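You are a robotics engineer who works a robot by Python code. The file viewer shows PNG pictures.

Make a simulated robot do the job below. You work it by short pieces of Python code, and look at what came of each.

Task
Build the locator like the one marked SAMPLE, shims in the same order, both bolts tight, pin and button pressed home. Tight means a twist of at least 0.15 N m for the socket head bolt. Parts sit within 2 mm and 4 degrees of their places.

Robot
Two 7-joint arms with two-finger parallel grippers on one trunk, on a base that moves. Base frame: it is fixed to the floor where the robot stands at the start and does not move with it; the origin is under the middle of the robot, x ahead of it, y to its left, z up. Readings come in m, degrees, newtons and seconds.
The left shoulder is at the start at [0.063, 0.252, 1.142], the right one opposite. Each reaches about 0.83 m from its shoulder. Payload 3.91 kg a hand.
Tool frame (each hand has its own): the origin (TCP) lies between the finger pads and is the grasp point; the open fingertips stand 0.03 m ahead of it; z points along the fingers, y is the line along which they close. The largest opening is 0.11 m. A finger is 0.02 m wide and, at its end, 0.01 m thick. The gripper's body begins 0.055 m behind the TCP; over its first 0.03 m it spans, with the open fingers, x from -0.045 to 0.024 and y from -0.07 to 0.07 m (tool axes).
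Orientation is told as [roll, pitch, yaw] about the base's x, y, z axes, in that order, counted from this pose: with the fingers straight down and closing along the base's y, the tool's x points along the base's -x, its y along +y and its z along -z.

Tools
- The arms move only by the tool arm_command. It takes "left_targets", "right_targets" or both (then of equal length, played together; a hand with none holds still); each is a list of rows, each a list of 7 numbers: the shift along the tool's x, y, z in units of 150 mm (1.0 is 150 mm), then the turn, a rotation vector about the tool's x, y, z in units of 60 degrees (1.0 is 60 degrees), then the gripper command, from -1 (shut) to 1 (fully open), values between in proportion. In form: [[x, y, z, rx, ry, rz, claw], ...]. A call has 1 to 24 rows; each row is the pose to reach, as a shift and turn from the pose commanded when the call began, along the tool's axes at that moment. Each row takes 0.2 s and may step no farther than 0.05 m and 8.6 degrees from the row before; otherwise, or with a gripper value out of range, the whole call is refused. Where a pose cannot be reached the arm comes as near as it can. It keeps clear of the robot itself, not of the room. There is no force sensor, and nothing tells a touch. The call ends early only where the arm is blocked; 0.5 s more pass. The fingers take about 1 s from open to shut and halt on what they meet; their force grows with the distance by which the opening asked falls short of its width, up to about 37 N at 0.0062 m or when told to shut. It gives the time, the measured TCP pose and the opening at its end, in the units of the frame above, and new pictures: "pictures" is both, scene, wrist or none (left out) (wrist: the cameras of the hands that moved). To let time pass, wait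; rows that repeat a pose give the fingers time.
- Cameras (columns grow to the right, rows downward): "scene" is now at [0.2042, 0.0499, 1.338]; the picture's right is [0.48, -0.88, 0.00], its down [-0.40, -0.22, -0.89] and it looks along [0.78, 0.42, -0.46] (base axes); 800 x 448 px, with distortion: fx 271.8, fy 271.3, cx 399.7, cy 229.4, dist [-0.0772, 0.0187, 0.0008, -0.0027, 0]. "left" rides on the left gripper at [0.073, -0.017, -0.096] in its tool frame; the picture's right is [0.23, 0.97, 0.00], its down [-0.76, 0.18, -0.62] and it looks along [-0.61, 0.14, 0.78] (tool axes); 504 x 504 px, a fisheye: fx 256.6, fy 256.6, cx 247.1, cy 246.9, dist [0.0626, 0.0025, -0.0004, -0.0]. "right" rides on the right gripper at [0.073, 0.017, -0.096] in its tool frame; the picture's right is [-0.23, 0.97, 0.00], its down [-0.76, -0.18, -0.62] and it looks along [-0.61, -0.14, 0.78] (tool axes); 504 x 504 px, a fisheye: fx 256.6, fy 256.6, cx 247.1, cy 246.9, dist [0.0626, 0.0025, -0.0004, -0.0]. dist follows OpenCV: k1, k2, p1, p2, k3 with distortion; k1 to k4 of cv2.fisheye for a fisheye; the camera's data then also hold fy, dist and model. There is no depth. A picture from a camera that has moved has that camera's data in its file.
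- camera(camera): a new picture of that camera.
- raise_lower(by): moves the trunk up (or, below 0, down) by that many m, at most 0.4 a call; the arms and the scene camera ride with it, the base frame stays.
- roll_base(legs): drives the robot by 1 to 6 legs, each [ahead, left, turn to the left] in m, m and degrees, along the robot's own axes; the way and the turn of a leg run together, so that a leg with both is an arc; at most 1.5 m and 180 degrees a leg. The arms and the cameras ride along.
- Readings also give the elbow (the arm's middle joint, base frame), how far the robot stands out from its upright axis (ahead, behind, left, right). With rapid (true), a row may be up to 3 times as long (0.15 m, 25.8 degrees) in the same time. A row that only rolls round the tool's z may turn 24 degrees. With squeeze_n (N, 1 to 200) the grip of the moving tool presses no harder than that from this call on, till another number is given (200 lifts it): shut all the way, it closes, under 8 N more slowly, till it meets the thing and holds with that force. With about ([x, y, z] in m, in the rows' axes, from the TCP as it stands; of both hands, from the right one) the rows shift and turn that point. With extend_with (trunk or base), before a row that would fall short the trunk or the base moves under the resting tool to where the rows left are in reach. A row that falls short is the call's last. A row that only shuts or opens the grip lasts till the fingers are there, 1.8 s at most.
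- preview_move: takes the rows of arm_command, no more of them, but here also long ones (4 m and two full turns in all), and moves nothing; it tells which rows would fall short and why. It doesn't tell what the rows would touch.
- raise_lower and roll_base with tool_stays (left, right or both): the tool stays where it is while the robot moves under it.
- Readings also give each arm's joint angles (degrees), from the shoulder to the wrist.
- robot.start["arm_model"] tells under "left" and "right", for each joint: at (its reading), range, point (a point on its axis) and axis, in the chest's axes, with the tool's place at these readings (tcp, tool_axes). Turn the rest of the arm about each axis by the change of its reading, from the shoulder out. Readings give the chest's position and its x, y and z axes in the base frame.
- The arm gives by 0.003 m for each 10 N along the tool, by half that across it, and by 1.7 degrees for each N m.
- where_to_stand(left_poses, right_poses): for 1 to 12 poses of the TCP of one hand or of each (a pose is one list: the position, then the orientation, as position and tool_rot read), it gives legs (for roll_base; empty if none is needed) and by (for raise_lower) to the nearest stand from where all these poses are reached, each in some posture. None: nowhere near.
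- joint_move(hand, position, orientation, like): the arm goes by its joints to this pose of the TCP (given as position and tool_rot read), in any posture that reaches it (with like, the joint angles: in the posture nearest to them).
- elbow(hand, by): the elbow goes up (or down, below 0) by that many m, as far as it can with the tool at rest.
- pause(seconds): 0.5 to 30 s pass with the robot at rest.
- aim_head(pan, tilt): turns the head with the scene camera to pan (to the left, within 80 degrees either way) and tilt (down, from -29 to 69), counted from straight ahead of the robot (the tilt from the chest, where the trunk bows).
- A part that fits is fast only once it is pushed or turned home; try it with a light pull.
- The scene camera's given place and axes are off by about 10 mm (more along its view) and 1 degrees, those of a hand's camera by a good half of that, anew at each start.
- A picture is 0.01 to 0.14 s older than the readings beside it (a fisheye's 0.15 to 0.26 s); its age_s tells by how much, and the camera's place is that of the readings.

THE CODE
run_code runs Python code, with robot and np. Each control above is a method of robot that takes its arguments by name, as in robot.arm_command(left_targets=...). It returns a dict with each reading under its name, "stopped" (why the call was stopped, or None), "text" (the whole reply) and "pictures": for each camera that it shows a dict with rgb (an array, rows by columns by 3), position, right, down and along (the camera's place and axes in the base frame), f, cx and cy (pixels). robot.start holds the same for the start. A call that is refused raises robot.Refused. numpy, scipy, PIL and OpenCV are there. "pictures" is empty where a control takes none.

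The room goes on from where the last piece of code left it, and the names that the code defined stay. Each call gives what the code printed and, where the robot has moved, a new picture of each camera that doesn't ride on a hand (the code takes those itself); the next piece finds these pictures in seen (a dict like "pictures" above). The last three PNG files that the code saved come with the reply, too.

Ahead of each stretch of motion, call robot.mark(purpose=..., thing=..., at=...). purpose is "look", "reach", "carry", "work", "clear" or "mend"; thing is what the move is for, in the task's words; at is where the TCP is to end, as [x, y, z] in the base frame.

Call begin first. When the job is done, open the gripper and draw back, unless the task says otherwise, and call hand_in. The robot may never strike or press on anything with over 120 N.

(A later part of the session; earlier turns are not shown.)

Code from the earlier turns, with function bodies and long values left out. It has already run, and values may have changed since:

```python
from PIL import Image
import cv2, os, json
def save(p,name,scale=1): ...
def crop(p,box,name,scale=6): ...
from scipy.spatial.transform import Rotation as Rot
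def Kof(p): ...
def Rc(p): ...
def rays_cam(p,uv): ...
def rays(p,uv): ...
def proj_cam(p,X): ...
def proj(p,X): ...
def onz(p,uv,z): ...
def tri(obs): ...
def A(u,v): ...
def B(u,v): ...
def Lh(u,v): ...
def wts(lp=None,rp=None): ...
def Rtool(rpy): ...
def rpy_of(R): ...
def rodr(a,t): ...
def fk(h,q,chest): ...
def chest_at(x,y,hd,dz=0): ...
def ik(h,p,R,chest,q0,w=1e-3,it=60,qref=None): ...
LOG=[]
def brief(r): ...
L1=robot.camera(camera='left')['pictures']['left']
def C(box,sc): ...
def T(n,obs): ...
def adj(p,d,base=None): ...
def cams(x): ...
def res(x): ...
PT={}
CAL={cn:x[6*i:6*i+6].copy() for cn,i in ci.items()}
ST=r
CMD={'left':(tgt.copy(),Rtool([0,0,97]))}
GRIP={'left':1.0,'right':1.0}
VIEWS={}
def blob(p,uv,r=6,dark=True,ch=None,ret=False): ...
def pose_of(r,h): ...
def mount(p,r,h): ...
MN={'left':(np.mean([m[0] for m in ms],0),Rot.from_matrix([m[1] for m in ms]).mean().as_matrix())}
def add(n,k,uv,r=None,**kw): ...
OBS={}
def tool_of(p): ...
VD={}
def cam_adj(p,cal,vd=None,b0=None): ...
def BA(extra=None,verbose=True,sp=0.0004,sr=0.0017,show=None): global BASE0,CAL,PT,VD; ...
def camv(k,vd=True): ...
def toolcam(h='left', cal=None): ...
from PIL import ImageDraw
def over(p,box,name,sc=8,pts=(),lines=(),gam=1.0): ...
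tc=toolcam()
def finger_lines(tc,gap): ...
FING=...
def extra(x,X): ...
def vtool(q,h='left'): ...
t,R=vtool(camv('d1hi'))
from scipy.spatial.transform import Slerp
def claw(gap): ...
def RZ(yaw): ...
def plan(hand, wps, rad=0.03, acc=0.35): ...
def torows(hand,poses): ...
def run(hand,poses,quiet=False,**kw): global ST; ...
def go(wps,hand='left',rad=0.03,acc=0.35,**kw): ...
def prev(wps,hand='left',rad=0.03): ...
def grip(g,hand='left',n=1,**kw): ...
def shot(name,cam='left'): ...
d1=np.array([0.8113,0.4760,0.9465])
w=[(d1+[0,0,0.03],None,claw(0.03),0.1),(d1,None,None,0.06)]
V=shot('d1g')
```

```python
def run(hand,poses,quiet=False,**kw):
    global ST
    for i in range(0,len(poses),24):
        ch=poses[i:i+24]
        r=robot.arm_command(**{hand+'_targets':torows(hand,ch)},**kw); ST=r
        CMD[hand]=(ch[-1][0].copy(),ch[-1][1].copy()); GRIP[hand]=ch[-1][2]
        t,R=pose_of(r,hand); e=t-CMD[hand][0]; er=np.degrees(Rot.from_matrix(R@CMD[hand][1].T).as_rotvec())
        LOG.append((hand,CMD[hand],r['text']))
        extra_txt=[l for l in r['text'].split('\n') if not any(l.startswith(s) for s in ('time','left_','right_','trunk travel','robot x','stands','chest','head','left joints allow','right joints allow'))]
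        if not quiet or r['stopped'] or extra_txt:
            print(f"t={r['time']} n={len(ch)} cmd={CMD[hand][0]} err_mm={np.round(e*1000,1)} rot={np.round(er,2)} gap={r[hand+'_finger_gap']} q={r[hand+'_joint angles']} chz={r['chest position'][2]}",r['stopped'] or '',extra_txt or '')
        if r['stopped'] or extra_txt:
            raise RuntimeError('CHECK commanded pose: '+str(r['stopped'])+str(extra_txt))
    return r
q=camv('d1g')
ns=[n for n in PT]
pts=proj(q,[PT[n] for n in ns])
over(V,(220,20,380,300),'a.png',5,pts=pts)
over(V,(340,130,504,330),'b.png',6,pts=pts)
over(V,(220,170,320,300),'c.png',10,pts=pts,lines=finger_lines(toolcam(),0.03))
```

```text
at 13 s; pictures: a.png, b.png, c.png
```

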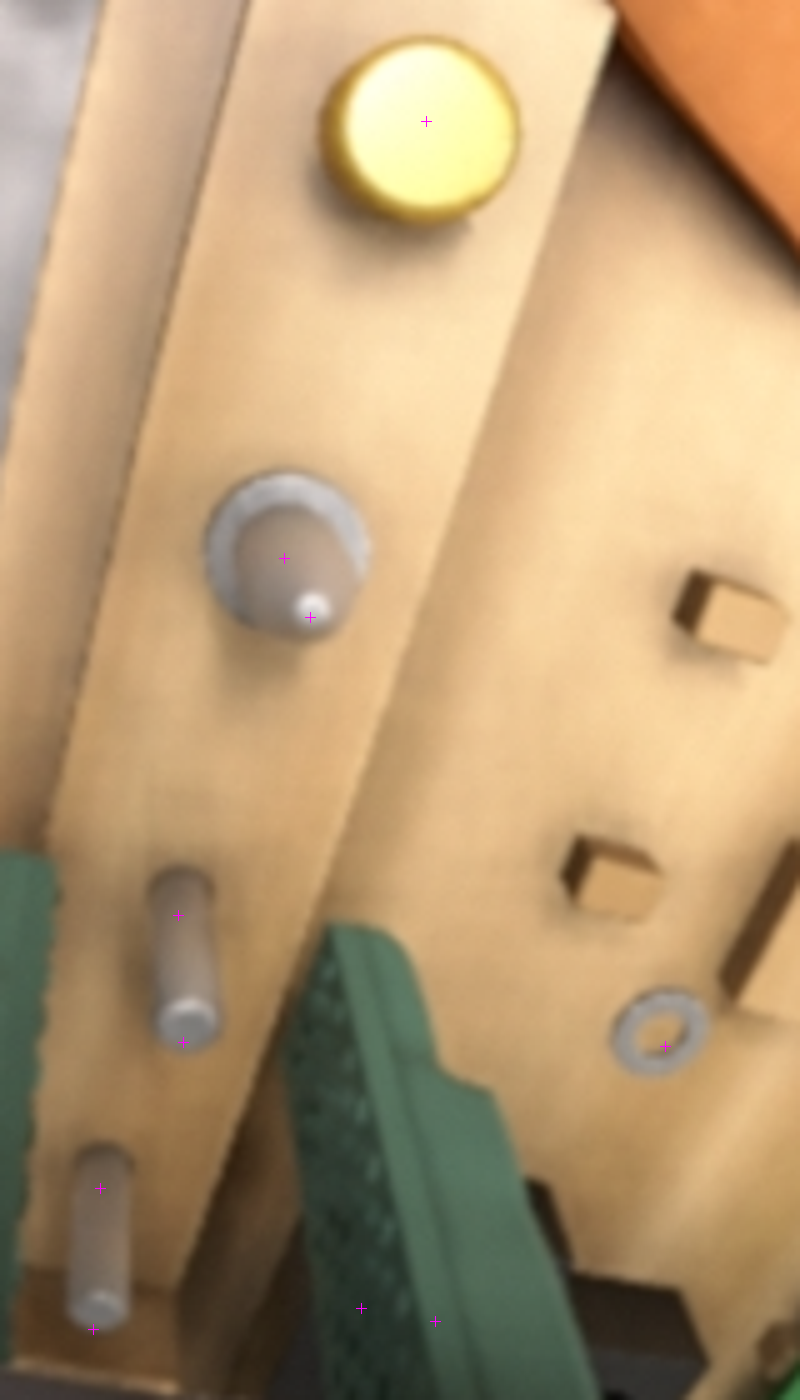

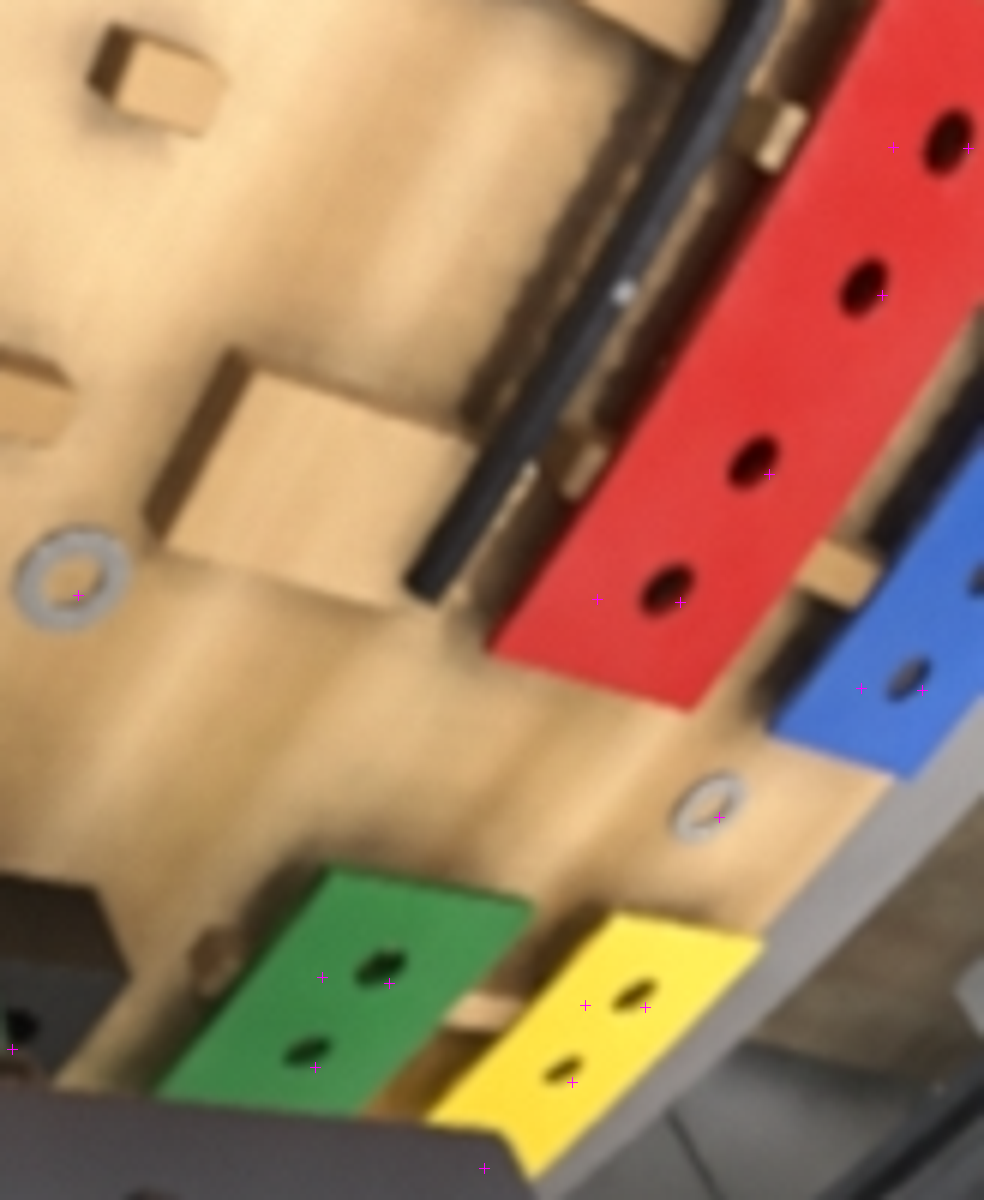

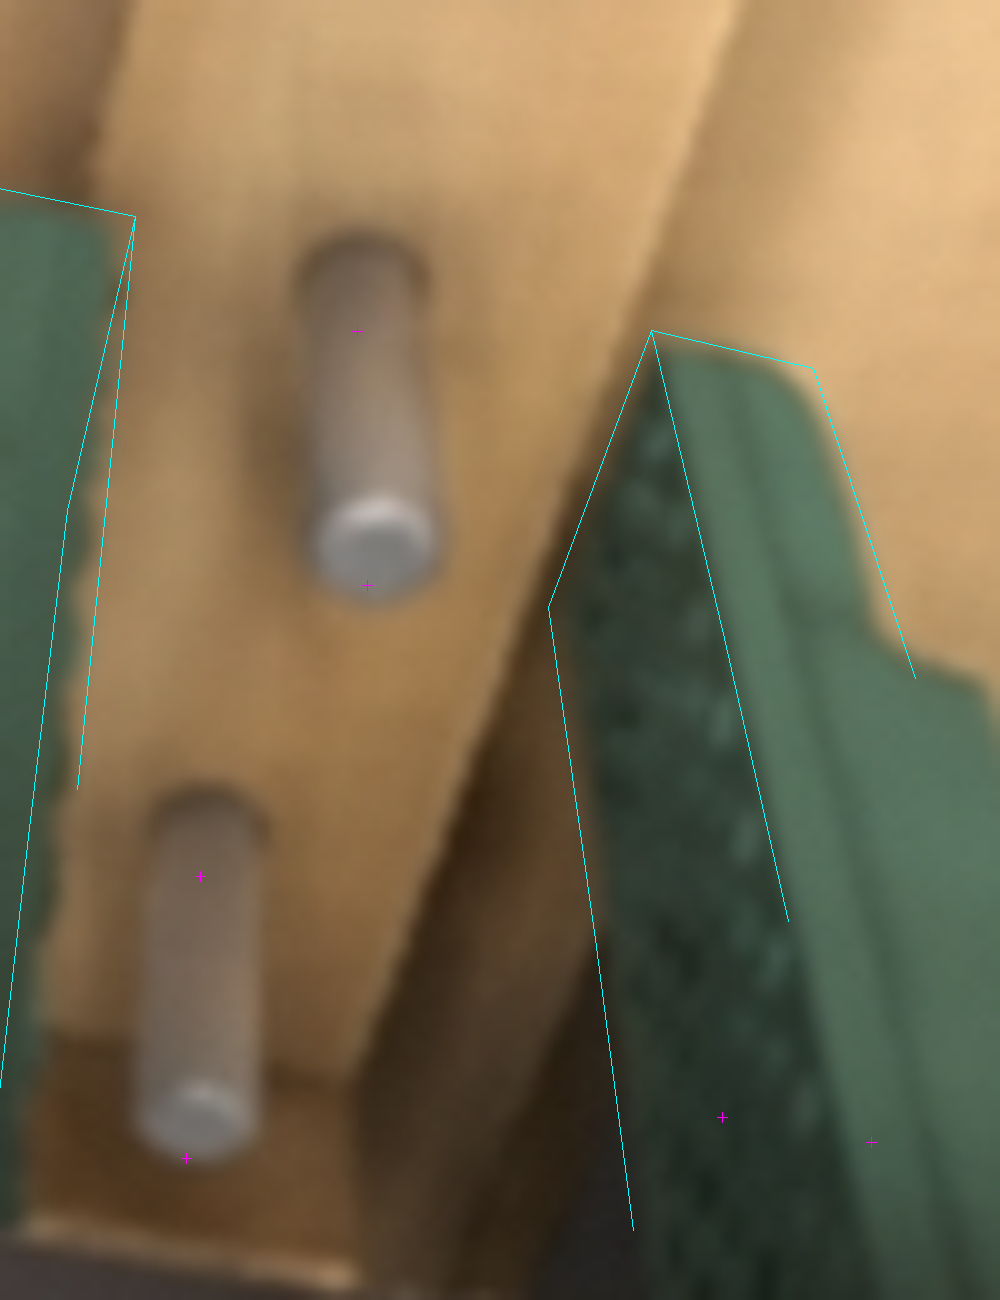

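```python
V2=shot('d1g2')
print(V['position'],V2['position'],V['age_s'],V2['age_s'])
g1=cv2.cvtColor(V['rgb'],cv2.COLOR_RGB2GRAY).astype(np.float32); g2=cv2.cvtColor(V2['rgb'],cv2.COLOR_RGB2GRAY).astype(np.float32)
print(cv2.phaseCorrelate(g1[20:260,240:500],g2[20:260,240:500]), np.std(g1-g2))
fa=C((220,20),5); fb=C((340,130),6); fc=C((220,170),10)
for n,uv in [('red0',(948,142)),('red1',(864,287)),('red2',(754,462)),('red3',(667,591)),('blue3',(909,679)),('green0',(381,969)),('green1',(307,1052)),('yel0',(635,995)),('yel1',(563,1070))]: add(n,'d1g',fb(*uv),7)
for n,uv in [('button',fa(428,127)),('pin base',fa(289,551)),('pin tip',fa(313,608)),('dowel1 top',fc(377,548)),('dowel2 top',fc(199,1120)),('washer A',fa(661,1032)),('washer B',fb(709,808))]: add(n,'d1g',uv)
FING=[([.01,-.055,.03],(162.0,179.0)),([-.01,-.055,.03],(160.2,207.2)),([.01,.055,.03],(345.7,217.5)),([-.01,.055,.03],(332.7,241.8)),
      ([.01,-.015,.03],(230.4,192.6)),([.01,.015,.03],(285.6,204.4)),([-.01,.015,.03],(276.2,229.6))]
FP=np.array([f[0] for f in FING]); FU=np.array([f[1] for f in FING])
def fres(x,dy,dx):
    tc=toolcam('left',x[6:12]); return (proj(tc,FP+np.sign(FP)*[dx,dy,0])-FU).ravel()
def extra(x,X,ret=False):
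    r0=fres(x,0.001,0); J=np.stack([(fres(x,0.0011,0)-r0)/1e-4,(fres(x,0.001,1e-4)-r0)/1e-4],1)
    d=-np.linalg.lstsq(J,r0,rcond=None)[0]
    if ret: return d+[0.001,0],r0+J@d
    return (r0+J@d)/0.4
BA(extra,sp=0.0008,sr=0.002,show=['dowel','bolt','pin','butt','wash','loc','red0','red3','blue0','yel0','blk0'])
print(extra(np.r_[np.zeros(6),CAL['left']],None,True))
for k in ('d1hi','d1g'):
    t,R=vtool(camv(k)); print(k,t,rpy_of(R),'cmd',VIEWS[k]['cmd']['left'][0],'pic',tool_of(VIEWS[k])[0],rpy_of(tool_of(VIEWS[k])[1]))
```

```text
[0.8381 0.405  1.0407] [0.8381 0.405  1.0407] 0.221 0.221
((0.0039190025129869355, -0.004281031472984864), 0.9902771773161712) 1.3979582
rms 0.46783359192237783
scene [-6.69 -5.22  0.29] [-0.07 -0.27 -0.12] sd [1.53 1.21 1.39] [0.12 0.14 0.12]
left [-4.29  0.22 -6.52] [-0.38 -0.01 -0.16] sd [0.37 0.34 0.71] [0.11 0.13 0.1 ]
right [4.65 0.13 3.26] [-0.08 -0.14  0.3 ] sd [3.01 2.47 2.69] [0.23 0.26 0.26]
base [-0.0014  0.0013 -0.0009]
L [-0.1  -0.3   0.04] [-0.04 -0.01 -0.03] rms 0.32 [('samp plate', array([-1.3, -0.1]))]
L1 [-0.05 -0.6  -0.92] [-0.06 -0.04  0.05] rms 0.18 []
R [0.11 0.06 0.25] [ 0.03 -0.05  0.01] rms 0.78 [('loc c', array([0.3, 2. ]))]
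R1 [ 0.04  0.07 -0.35] [-0.01  0.05 -0.04] rms 0.59 [('samp plate', array([-1.3, -0.9])), ('knob', array([1.3, 1.6]))]
S [-0.01  0.24  0.26] [-0.05 -0.01  0.01] rms 0.37 [('knob', array([0.1, 2.4]))]
S1 [-0.02 -0.25  0.18] [-0.02 -0.04 -0.01] rms 0.16 []
S2 [-0.21  0.03 -0.35] [ 0.05  0.05 -0.02] rms 0.64 [('loc c', array([-1. ,  1.1])), ('loc c2', array([ 1.2, -0.3])), ('samp plate', array([ 0. , -2.4]))]
d1g [0.26 0.5  2.71] [-0.06  0.05  0.06] rms 0.08 []
d1hi [-0.01  0.24 -0.68] [ 0.02  0.02 -0.06] rms 0.12 []
button [0.8225 0.3833 0.9151] [0.6 0.6 1.3]
pin base [0.8168 0.4288 0.9069] [0.6 0.7 1.4]
pin tip [0.8171 0.4287 0.9304] [0.6 0.7 1.3]
dowel1 top [0.8118 0.4744 0.9337] [0.6 0.8 1.4]
dowel1 base [0.8116 0.4744 0.9062] [0.6 0.9 1.5]
dowel2 top [0.8062 0.5204 0.9332] [0.6 1.  1.4]
dowel2 base [0.8062 0.5199 0.9061] [0.7 1.  1.6]
bolt1 [0.8004 0.5658 0.9323] [0.7 1.2 1.5]
bolt2 [0.7952 0.6114 0.9323] [0.8 1.5 1.6]
washer A [0.729  0.4769 0.8893] [0.7 0.8 1.4]
washer B [0.5809 0.4707 0.8886] [0.8 0.8 1.3]
loc c [ 0.7598 -0.17    0.8941] [2.2 1.9 2.5]
loc c2 [ 0.8616 -0.0064  0.8979] [3.8 1.8 3.8]
red0 [0.6566 0.3667 0.9003] [0.6 0.6 1.2]
red3 [0.6477 0.4382 0.8999] [0.6 0.6 1.2]
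blue0 [0.5868 0.3582 0.8996] [0.7 0.6 1.2]
yel0 [0.5682 0.5073 0.8986] [0.8 0.8 1.3]
blk0 [0.7474 0.5269 0.9081] [0.6 0.8 1.3]
loc0 [ 0.8165 -0.0521  0.9382] [2.1 1.2 1.9]
loc1 [ 0.8173 -0.0741  0.9383] [2.  1.3 1.9]
loc2 [ 0.818  -0.1022  0.9385] [2.1 1.4 1.9]
loc3 [ 0.8192 -0.1243  0.938 ] [2.1 1.4 1.9]
(array([ 0.0013, -0.0005]), array([-0.2561,  0.0842, -0.005 ,  0.1783, -0.4043,  0.836 ,  0.3235, -0.1959,  0.402 , -0.4849,  0.096 , -0.4394,  0.0157,  0.1037]))
d1hi [0.8201 0.4845 1.0237] [ 0.3187 -0.0559 96.8502] cmd [0.82  0.485 1.025] pic [0.8201 0.4843 1.0244] [ 0.305  -0.0296 96.9052]
d1g [0.8123 0.4762 0.9479] [ 0.2832 -0.1018 96.8096] cmd [0.8113 0.476  0.9465] pic [0.812  0.4757 0.9452] [ 0.2253 -0.1558 96.7514]
at 13 s; pictures: none, as the robot has not moved
```

```python
ST=robot.pause(seconds=0.5); brief(ST)
V3=shot('d1g3'); print(V3['position'],V3['age_s'])
def track(k,names,r=7,src=None,tol=5):
    q=camv(k) if src is None else src
    for n in names:
        uv=proj(q,PT[n])[0]
        if not(8<uv[0]<496 and 8<uv[1]<496): continue
        u2=blob(VIEWS[k],uv,r)
        if u2 is not None: u2=blob(VIEWS[k],u2,r)
        if u2 is None or np.linalg.norm(u2-uv)>tol: print('miss',n); continue
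        OBS.setdefault(n,{})[k]=(u2,0.2)
ns=['red0','red1','red2','red3','blue3','green0','green1','yel0','yel1']
track('d1g3',ns,src=camv('d1g'))
for n in ns: print(n,OBS[n]['d1g3'][0]-OBS[n]['d1g'][0])
```

```text
time 13.9 | stopped None | left_position [0.8121, 0.4777, 0.9474] | left_tool_rot [0.2, -0.1, 96.9] | left_finger_gap 0.03 | left_joint angles [81.3, 93.7, -57.4, 90.3, -87.8, 87.6, -63.2] | right_position [0.3747, -0.4081, 1.2144] | right_tool_rot [0.1, -0.1, -22.6] | robot x, y, heading [0.2235, 0.0406, -22.7] | chest position [0.26, 0.0232, 1.1472] | 
[0.838  0.405  1.0408] 0.23
Traceback (most recent call last):
  File "code25", line 15, in <module>
    for n in ns: print(n,OBS[n]['d1g3'][0]-OBS[n]['d1g'][0])
                         ~~~~~~^^^^^^^^
KeyError: 'd1g3'
at 14 s; pictures: scene
```

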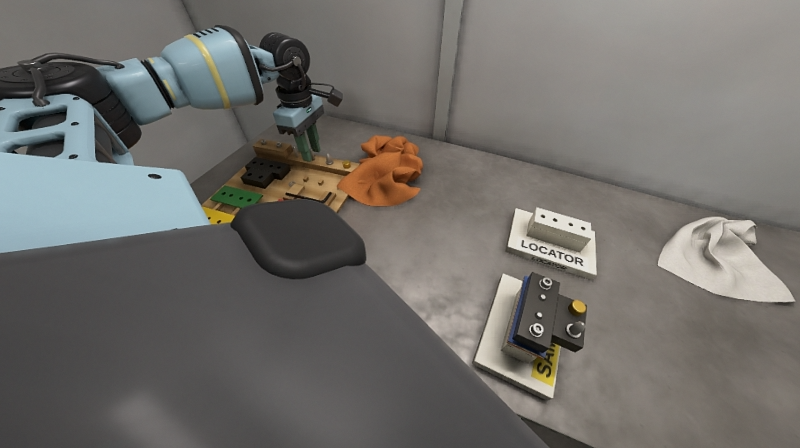

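```python
for n in ns[1:]: print(n,OBS[n]['d1g3'][0]-OBS[n]['d1g'][0])
over(V3,(220,20,380,300),'a.png',5,pts=proj(camv('d1g3'),[PT[n] for n in PT]))
over(V3,(220,170,320,300),'c.png',10)
```

```text
red1 [2.1887 1.7339]
red2 [1.9299 1.9134]
red3 [1.5403 2.1567]
blue3 [1.6449 1.8486]
green0 [0.9442 2.2889]
green1 [0.9295 2.1615]
yel0 [1.2502 1.8983]
yel1 [0.944  2.0398]
at 14 s; pictures: a.png, c.png
```

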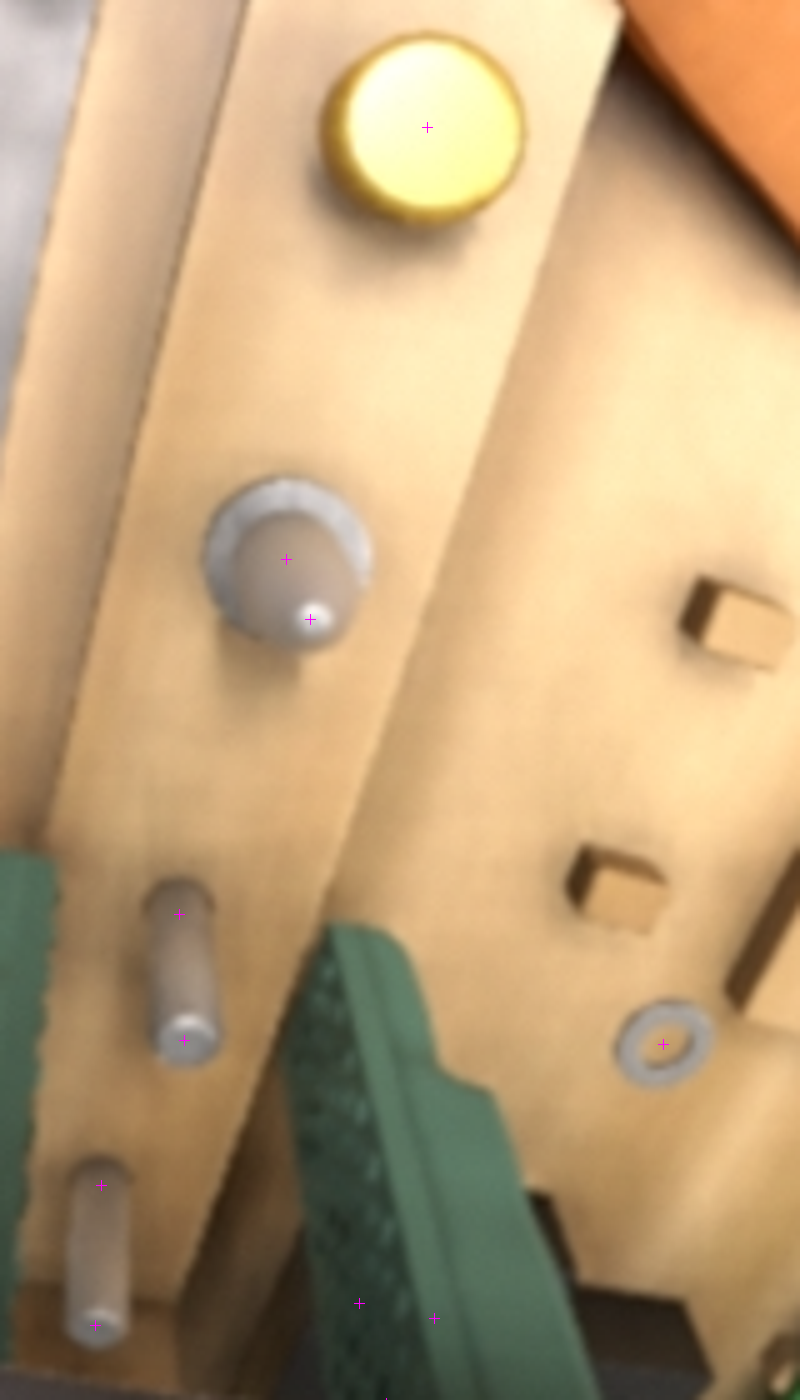

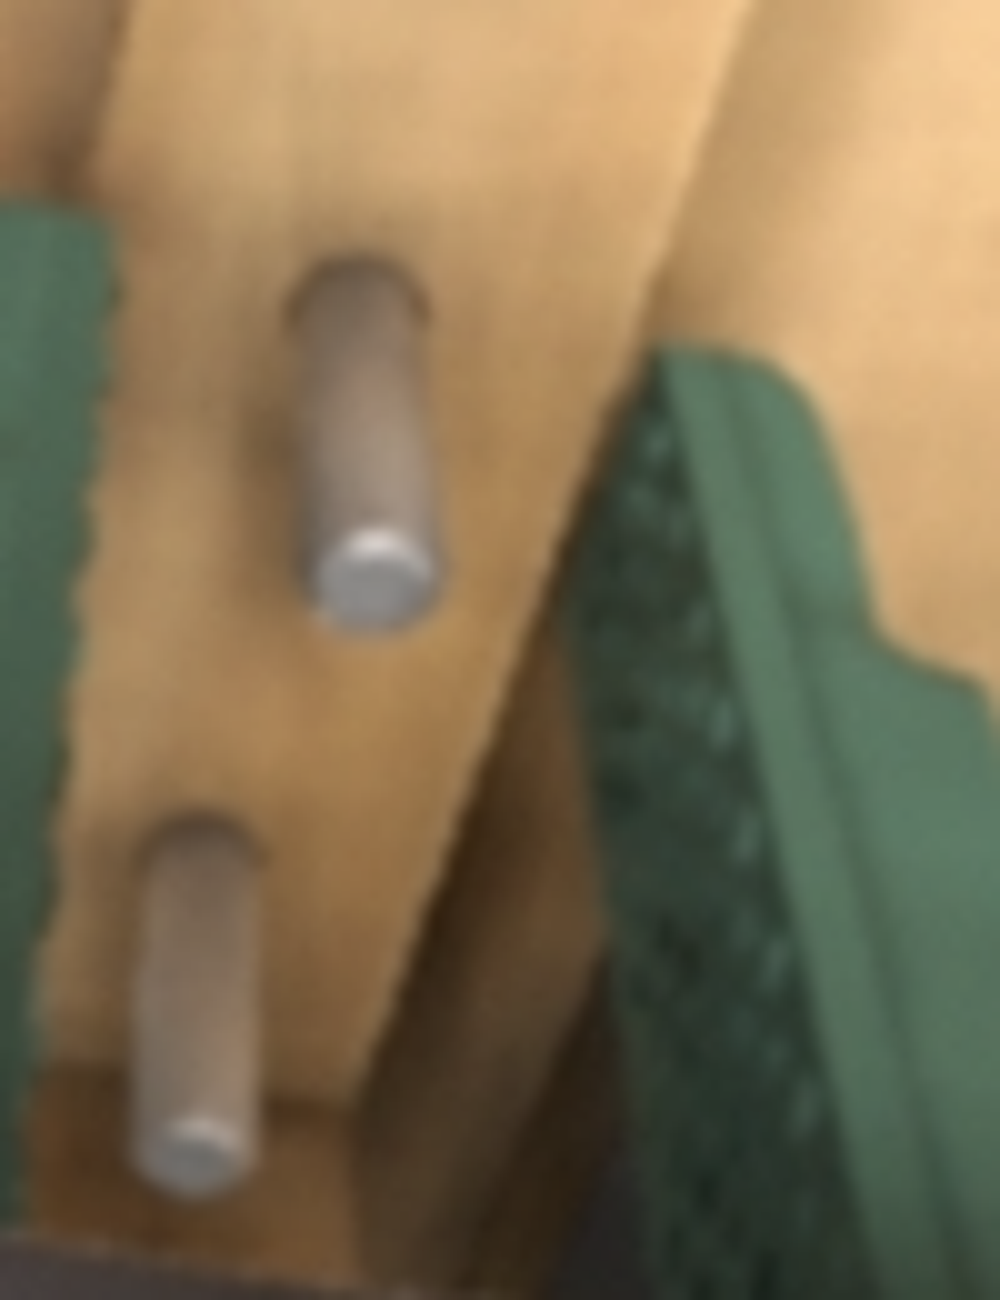

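```python
def drop(k):
    for n in OBS: OBS[n].pop(k,None)
    VD.pop(k,None)
drop('d1g')
for n,uv in [('button',fa(430,126)),('pin base',fa(289,560)),('pin tip',fa(315,617)),('dowel1 top',fc(375,580)),('dowel2 top',fc(193,1155)),('washer A',fa(665,1044))]: add(n,'d1g3',uv)
BA(extra,sp=0.0007,sr=0.002,show=['dowel','bolt','pin','butt','wash','loc','red0','red3','blue0','yel0','blk0'])
print(extra(np.r_[np.zeros(6),CAL['left']],None,True))
def vinfo(k):
    t,R=vtool(camv(k)); c_=VIEWS[k]['cmd']['left']; print(k,'vision',t,rpy_of(R),'vis-cmd mm',np.round((t-c_[0])*1000,2),'rot',np.round(np.degrees(Rot.from_matrix(R@c_[1].T).as_rotvec()),2))
    return t,R
for k in ('d1hi','d1g3'): t,R=vinfo(k)
print('dowel top in tool',R.T@(PT['dowel1 top']-t))
```

```text
rms 0.4708684888612161
scene [-6.98 -5.45  0.46] [-0.04 -0.27 -0.1 ] sd [1.44 1.13 1.3 ] [0.12 0.14 0.12]
left [-4.29  0.12 -6.52] [-0.41 -0.02 -0.15] sd [0.36 0.33 0.7 ] [0.11 0.12 0.1 ]
right [ 5.39 -0.03  3.14] [-0.08 -0.12  0.33] sd [2.98 2.45 2.64] [0.23 0.26 0.26]
base [-0.0009  0.0014 -0.001 ]
L [-0.05 -0.21  0.15] [-0.03 -0.02 -0.03] rms 0.33 [('samp plate', array([-1.4, -0.2]))]
L1 [ 0.04 -0.4  -0.5 ] [-0.03 -0.03  0.05] rms 0.18 []
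R [0.09 0.04 0.2 ] [ 0.03 -0.05  0.01] rms 0.78 [('loc c', array([0.3, 2. ]))]
R1 [ 0.02  0.07 -0.27] [-0.01  0.05 -0.04] rms 0.6 [('samp plate', array([-1.3, -0.9])), ('knob', array([1.3, 1.7]))]
S [-0.04  0.17  0.18] [-0.05 -0.    0.01] rms 0.37 [('knob', array([0.1, 2.4]))]
S1 [-0.01 -0.19  0.13] [-0.02 -0.04 -0.01] rms 0.15 []
S2 [-0.11  0.03 -0.25] [ 0.05  0.04 -0.02] rms 0.64 [('loc c', array([-1. ,  1.1])), ('loc c2', array([ 1.2, -0.3])), ('samp plate', array([ 0. , -2.4]))]
d1g3 [0.11 0.25 0.49] [-0.05  0.03  0.04] rms 0.07 []
d1hi [-0.04  0.21 -0.14] [ 0.02  0.02 -0.04] rms 0.13 []
button [0.8226 0.3834 0.916 ] [0.5 0.6 1.2]
pin base [0.8168 0.4289 0.9078] [0.5 0.6 1.3]
pin tip [0.8171 0.4286 0.9314] [0.5 0.6 1.2]
dowel1 top [0.8118 0.4742 0.9346] [0.5 0.7 1.2]
dowel1 base [0.8116 0.4743 0.9072] [0.6 0.8 1.3]
dowel2 top [0.8063 0.5202 0.9342] [0.6 0.9 1.2]
dowel2 base [0.8062 0.5196 0.9071] [0.6 1.  1.4]
bolt1 [0.8004 0.5655 0.9333] [0.7 1.1 1.3]
bolt2 [0.7952 0.611  0.9332] [0.7 1.4 1.4]
washer A [0.7292 0.4769 0.8903] [0.6 0.7 1.2]
washer B [0.5813 0.4706 0.8893] [0.7 0.8 1.2]
loc c [ 0.7598 -0.1693  0.8948] [2.2 1.8 2.4]
loc c2 [ 0.8614 -0.0059  0.8987] [3.7 1.7 3.7]
red0 [0.6568 0.3667 0.9012] [0.6 0.5 1. ]
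red3 [0.6479 0.4382 0.9008] [0.6 0.6 1. ]
blue0 [0.5871 0.3582 0.9005] [0.6 0.6 1.1]
yel0 [0.5685 0.5071 0.8995] [0.7 0.7 1.1]
blk0 [0.7475 0.5267 0.9091] [0.6 0.8 1.1]
loc0 [ 0.8164 -0.0516  0.9389] [2.  1.1 1.8]
loc1 [ 0.8172 -0.0735  0.939 ] [2.  1.2 1.8]
loc2 [ 0.8179 -0.1016  0.9392] [2.  1.2 1.8]
loc3 [ 0.8191 -0.1237  0.9386] [2.  1.3 1.8]
(array([ 0.0013, -0.0005]), array([-0.2758,  0.1006, -0.0145,  0.1965, -0.402 ,  0.8133,  0.3214, -0.219 ,  0.3987, -0.4818,  0.0892, -0.4501,  0.0086,  0.0936]))
d1hi vision [0.8201 0.4845 1.0243] [ 0.3214 -0.0489 96.8649] vis-cmd mm [ 0.09 -0.5  -0.71] rot [ 0.01  0.32 -0.13]
d1g3 vision [0.8121 0.4759 0.9458] [ 0.2448 -0.1065 96.7868] vis-cmd mm [ 0.77 -0.06 -0.74] rot [ 0.08  0.26 -0.21]
dowel top in tool [0.0017 0.0004 0.0112]
at 14 s; pictures: none, as the robot has not moved
```

```python
def go(wps,hand='left',rad=0.03,acc=0.35,settle=1,**kw):
    ps=plan(hand,wps,rad,acc); return run(hand,ps+[ps[-1]]*settle,**kw)
grip(-1)
p=CMD['left'][0]
w=[(p+[0,0,0.035],None,None,0.06),(p+[0,0,0.095],None,None,0.15),([0.818,-0.074,1.05],RZ(92),None,0.23),([0.8172,-0.0735,1.025],None,None,0.1)]
prev(w,rad=[0,0.04,0.025])
V=shot('d1held'); over(V,(200,150,320,300),'c.png',8)
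```

```text
t=14.7 n=1 cmd=[0.8113 0.476  0.9465] err_mm=[0.8 1.8 1. ] rot=[ 0.08  0.21 -0.1 ] gap=0.0062 q=[81.3, 93.7, -57.4, 90.3, -87.8, 87.6, -63.2] chz=1.1472  
20 rows
every row is in reach
at 15 s; pictures: scene, c.png
```

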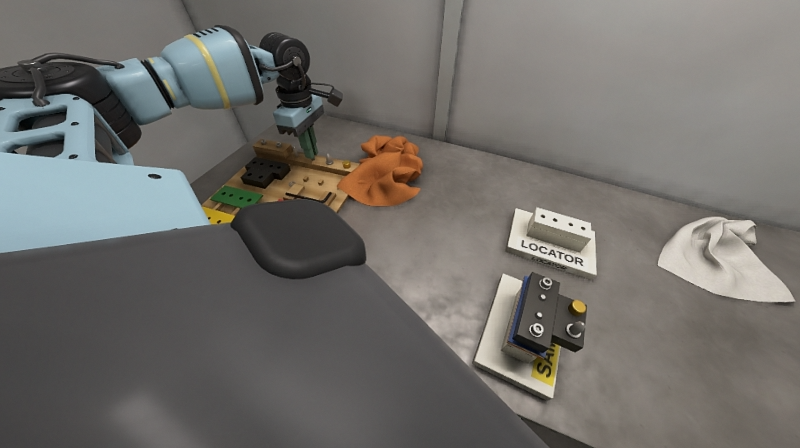

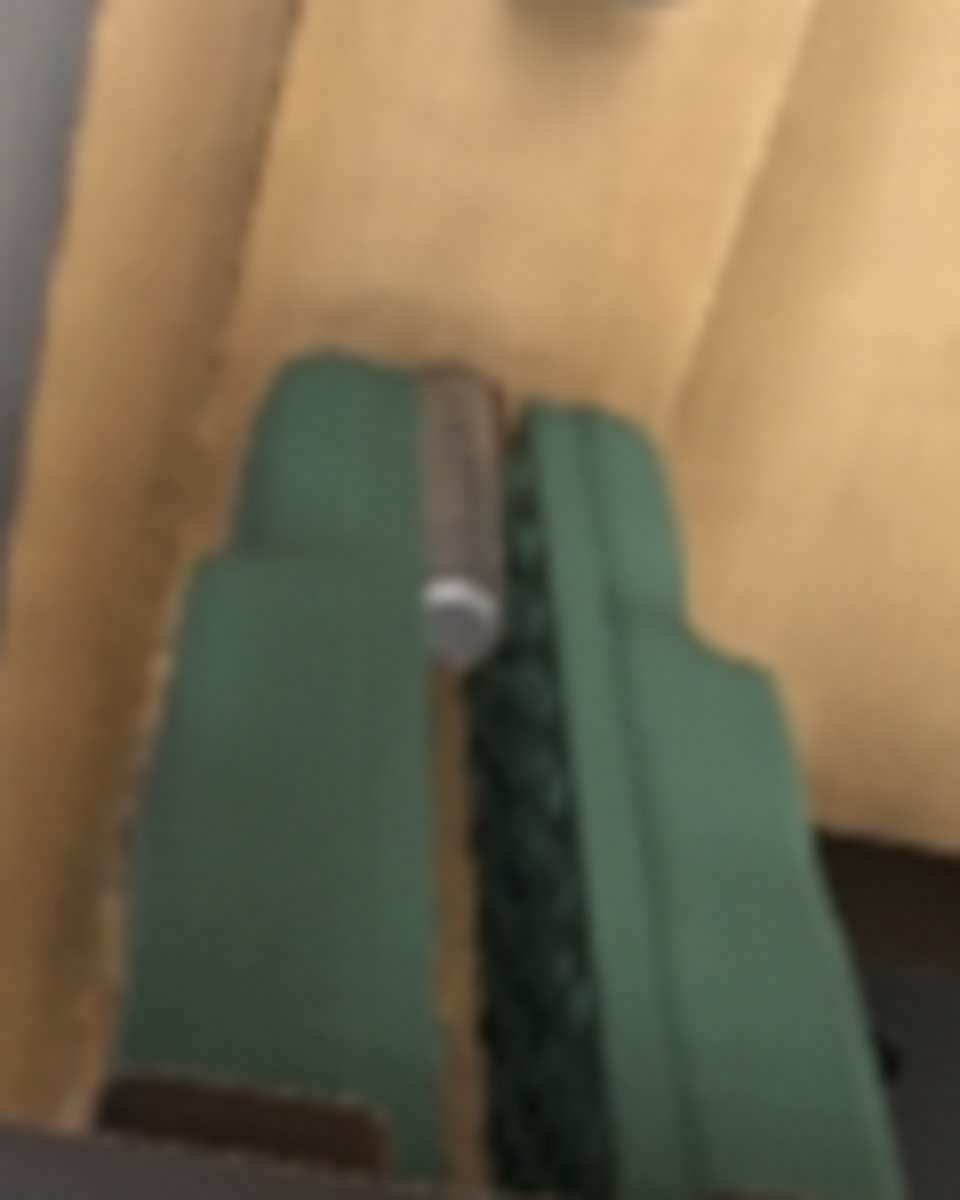

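```python
robot.mark(purpose='carry',thing='first dowel',at=[0.8172,-0.0735,1.025])
go(w,rad=[0,0.04,0.025])
V=shot('d1loc'); save(V,'a.png',2); over(V,(190,100,330,280),'c.png',7,pts=proj(camv('d1loc'),[PT[f'loc{i}'] for i in range(4)]))
```

```text
t=19.1 n=21 cmd=[ 0.8172 -0.0735  1.025 ] err_mm=[ 0.5 -0.9 -1.6] rot=[ 0.4  -0.09  0.2 ] gap=0.0063 q=[118.7, 20.6, -80.7, 71.8, -91.2, 100.5, -13.9] chz=1.151
at 19 s; pictures: scene, a.png, c.png
```

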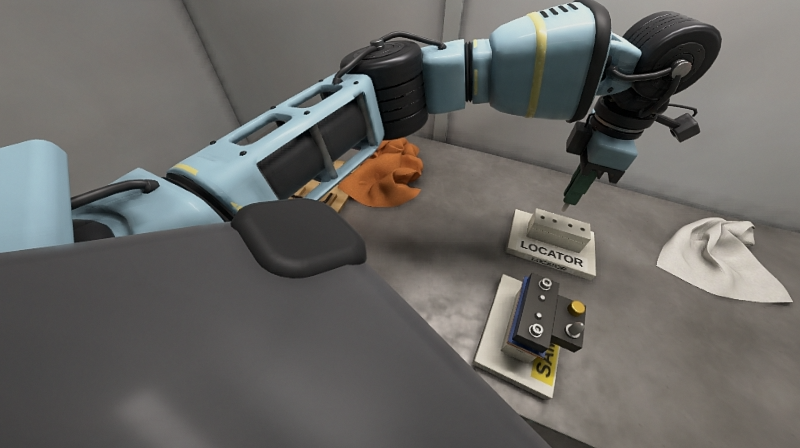

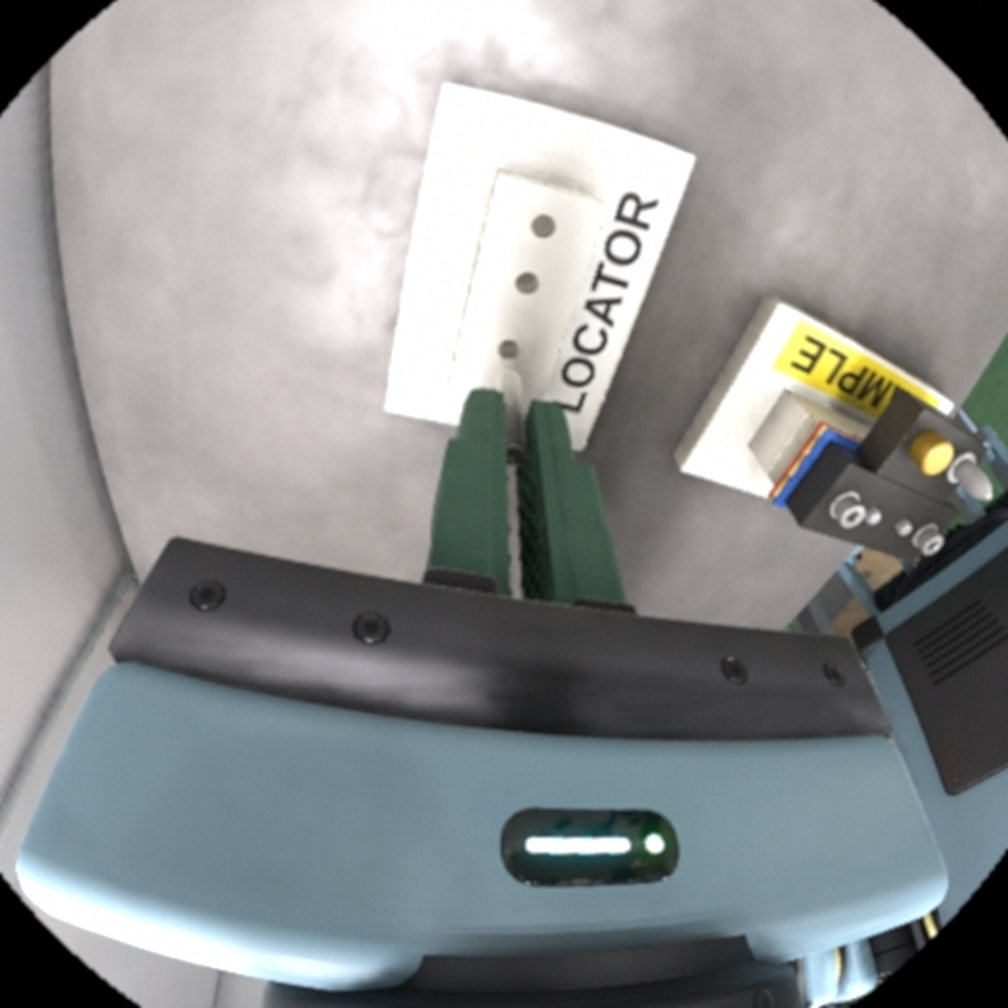

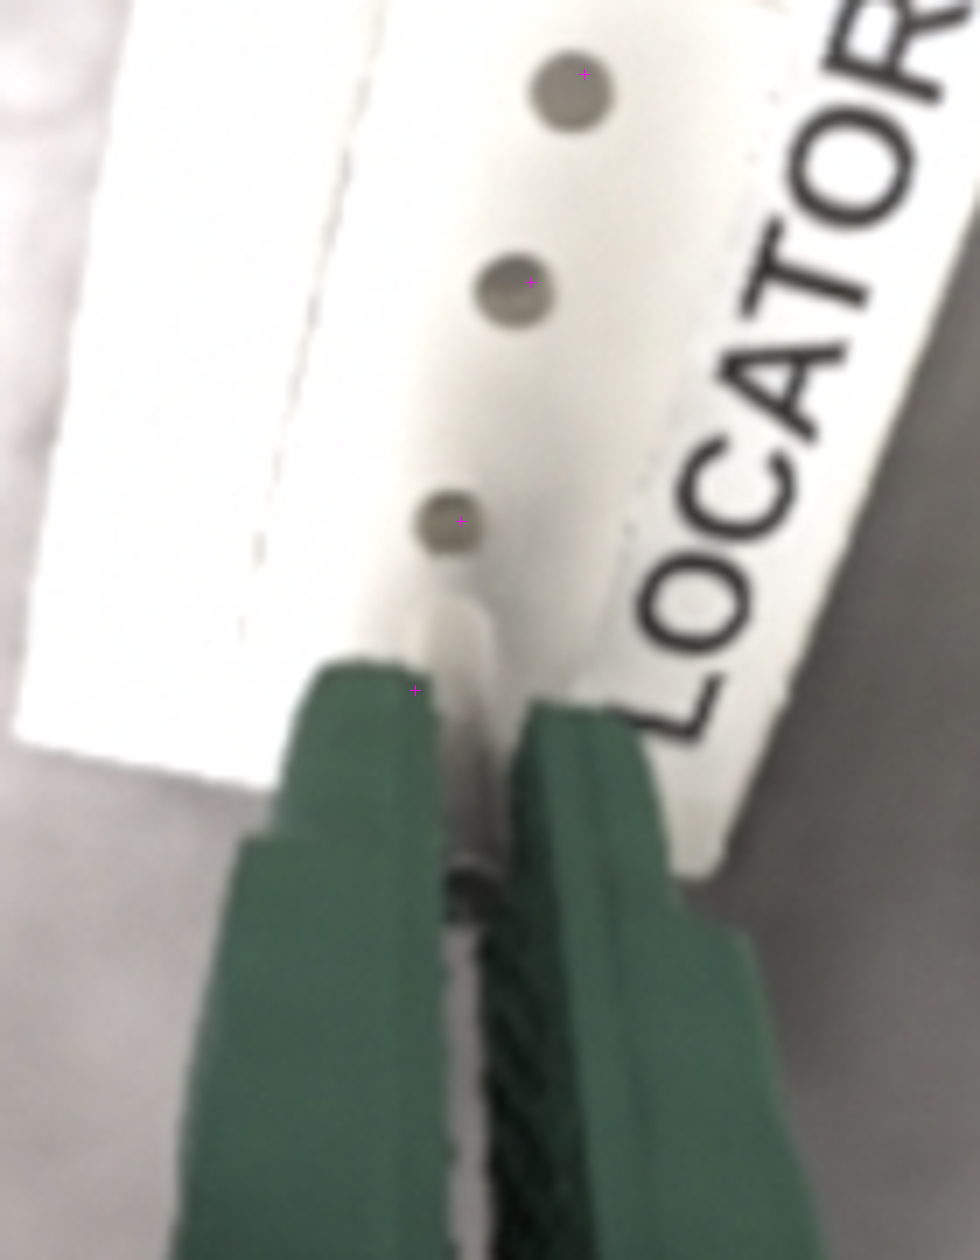

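```python
over(V,(370,190,504,290),'a.png',10)
over(V,(380,205,430,260),'b.png',20)
S4=seen['scene']; S4['cam']='scene'; VIEWS['S4']=S4
over(S4,(500,170,620,290),'c.png',9,pts=proj(camv('S4'),[PT[f'loc{i}'] for i in range(4)]))
```

```text
at 19 s; pictures: a.png, b.png, c.png
```

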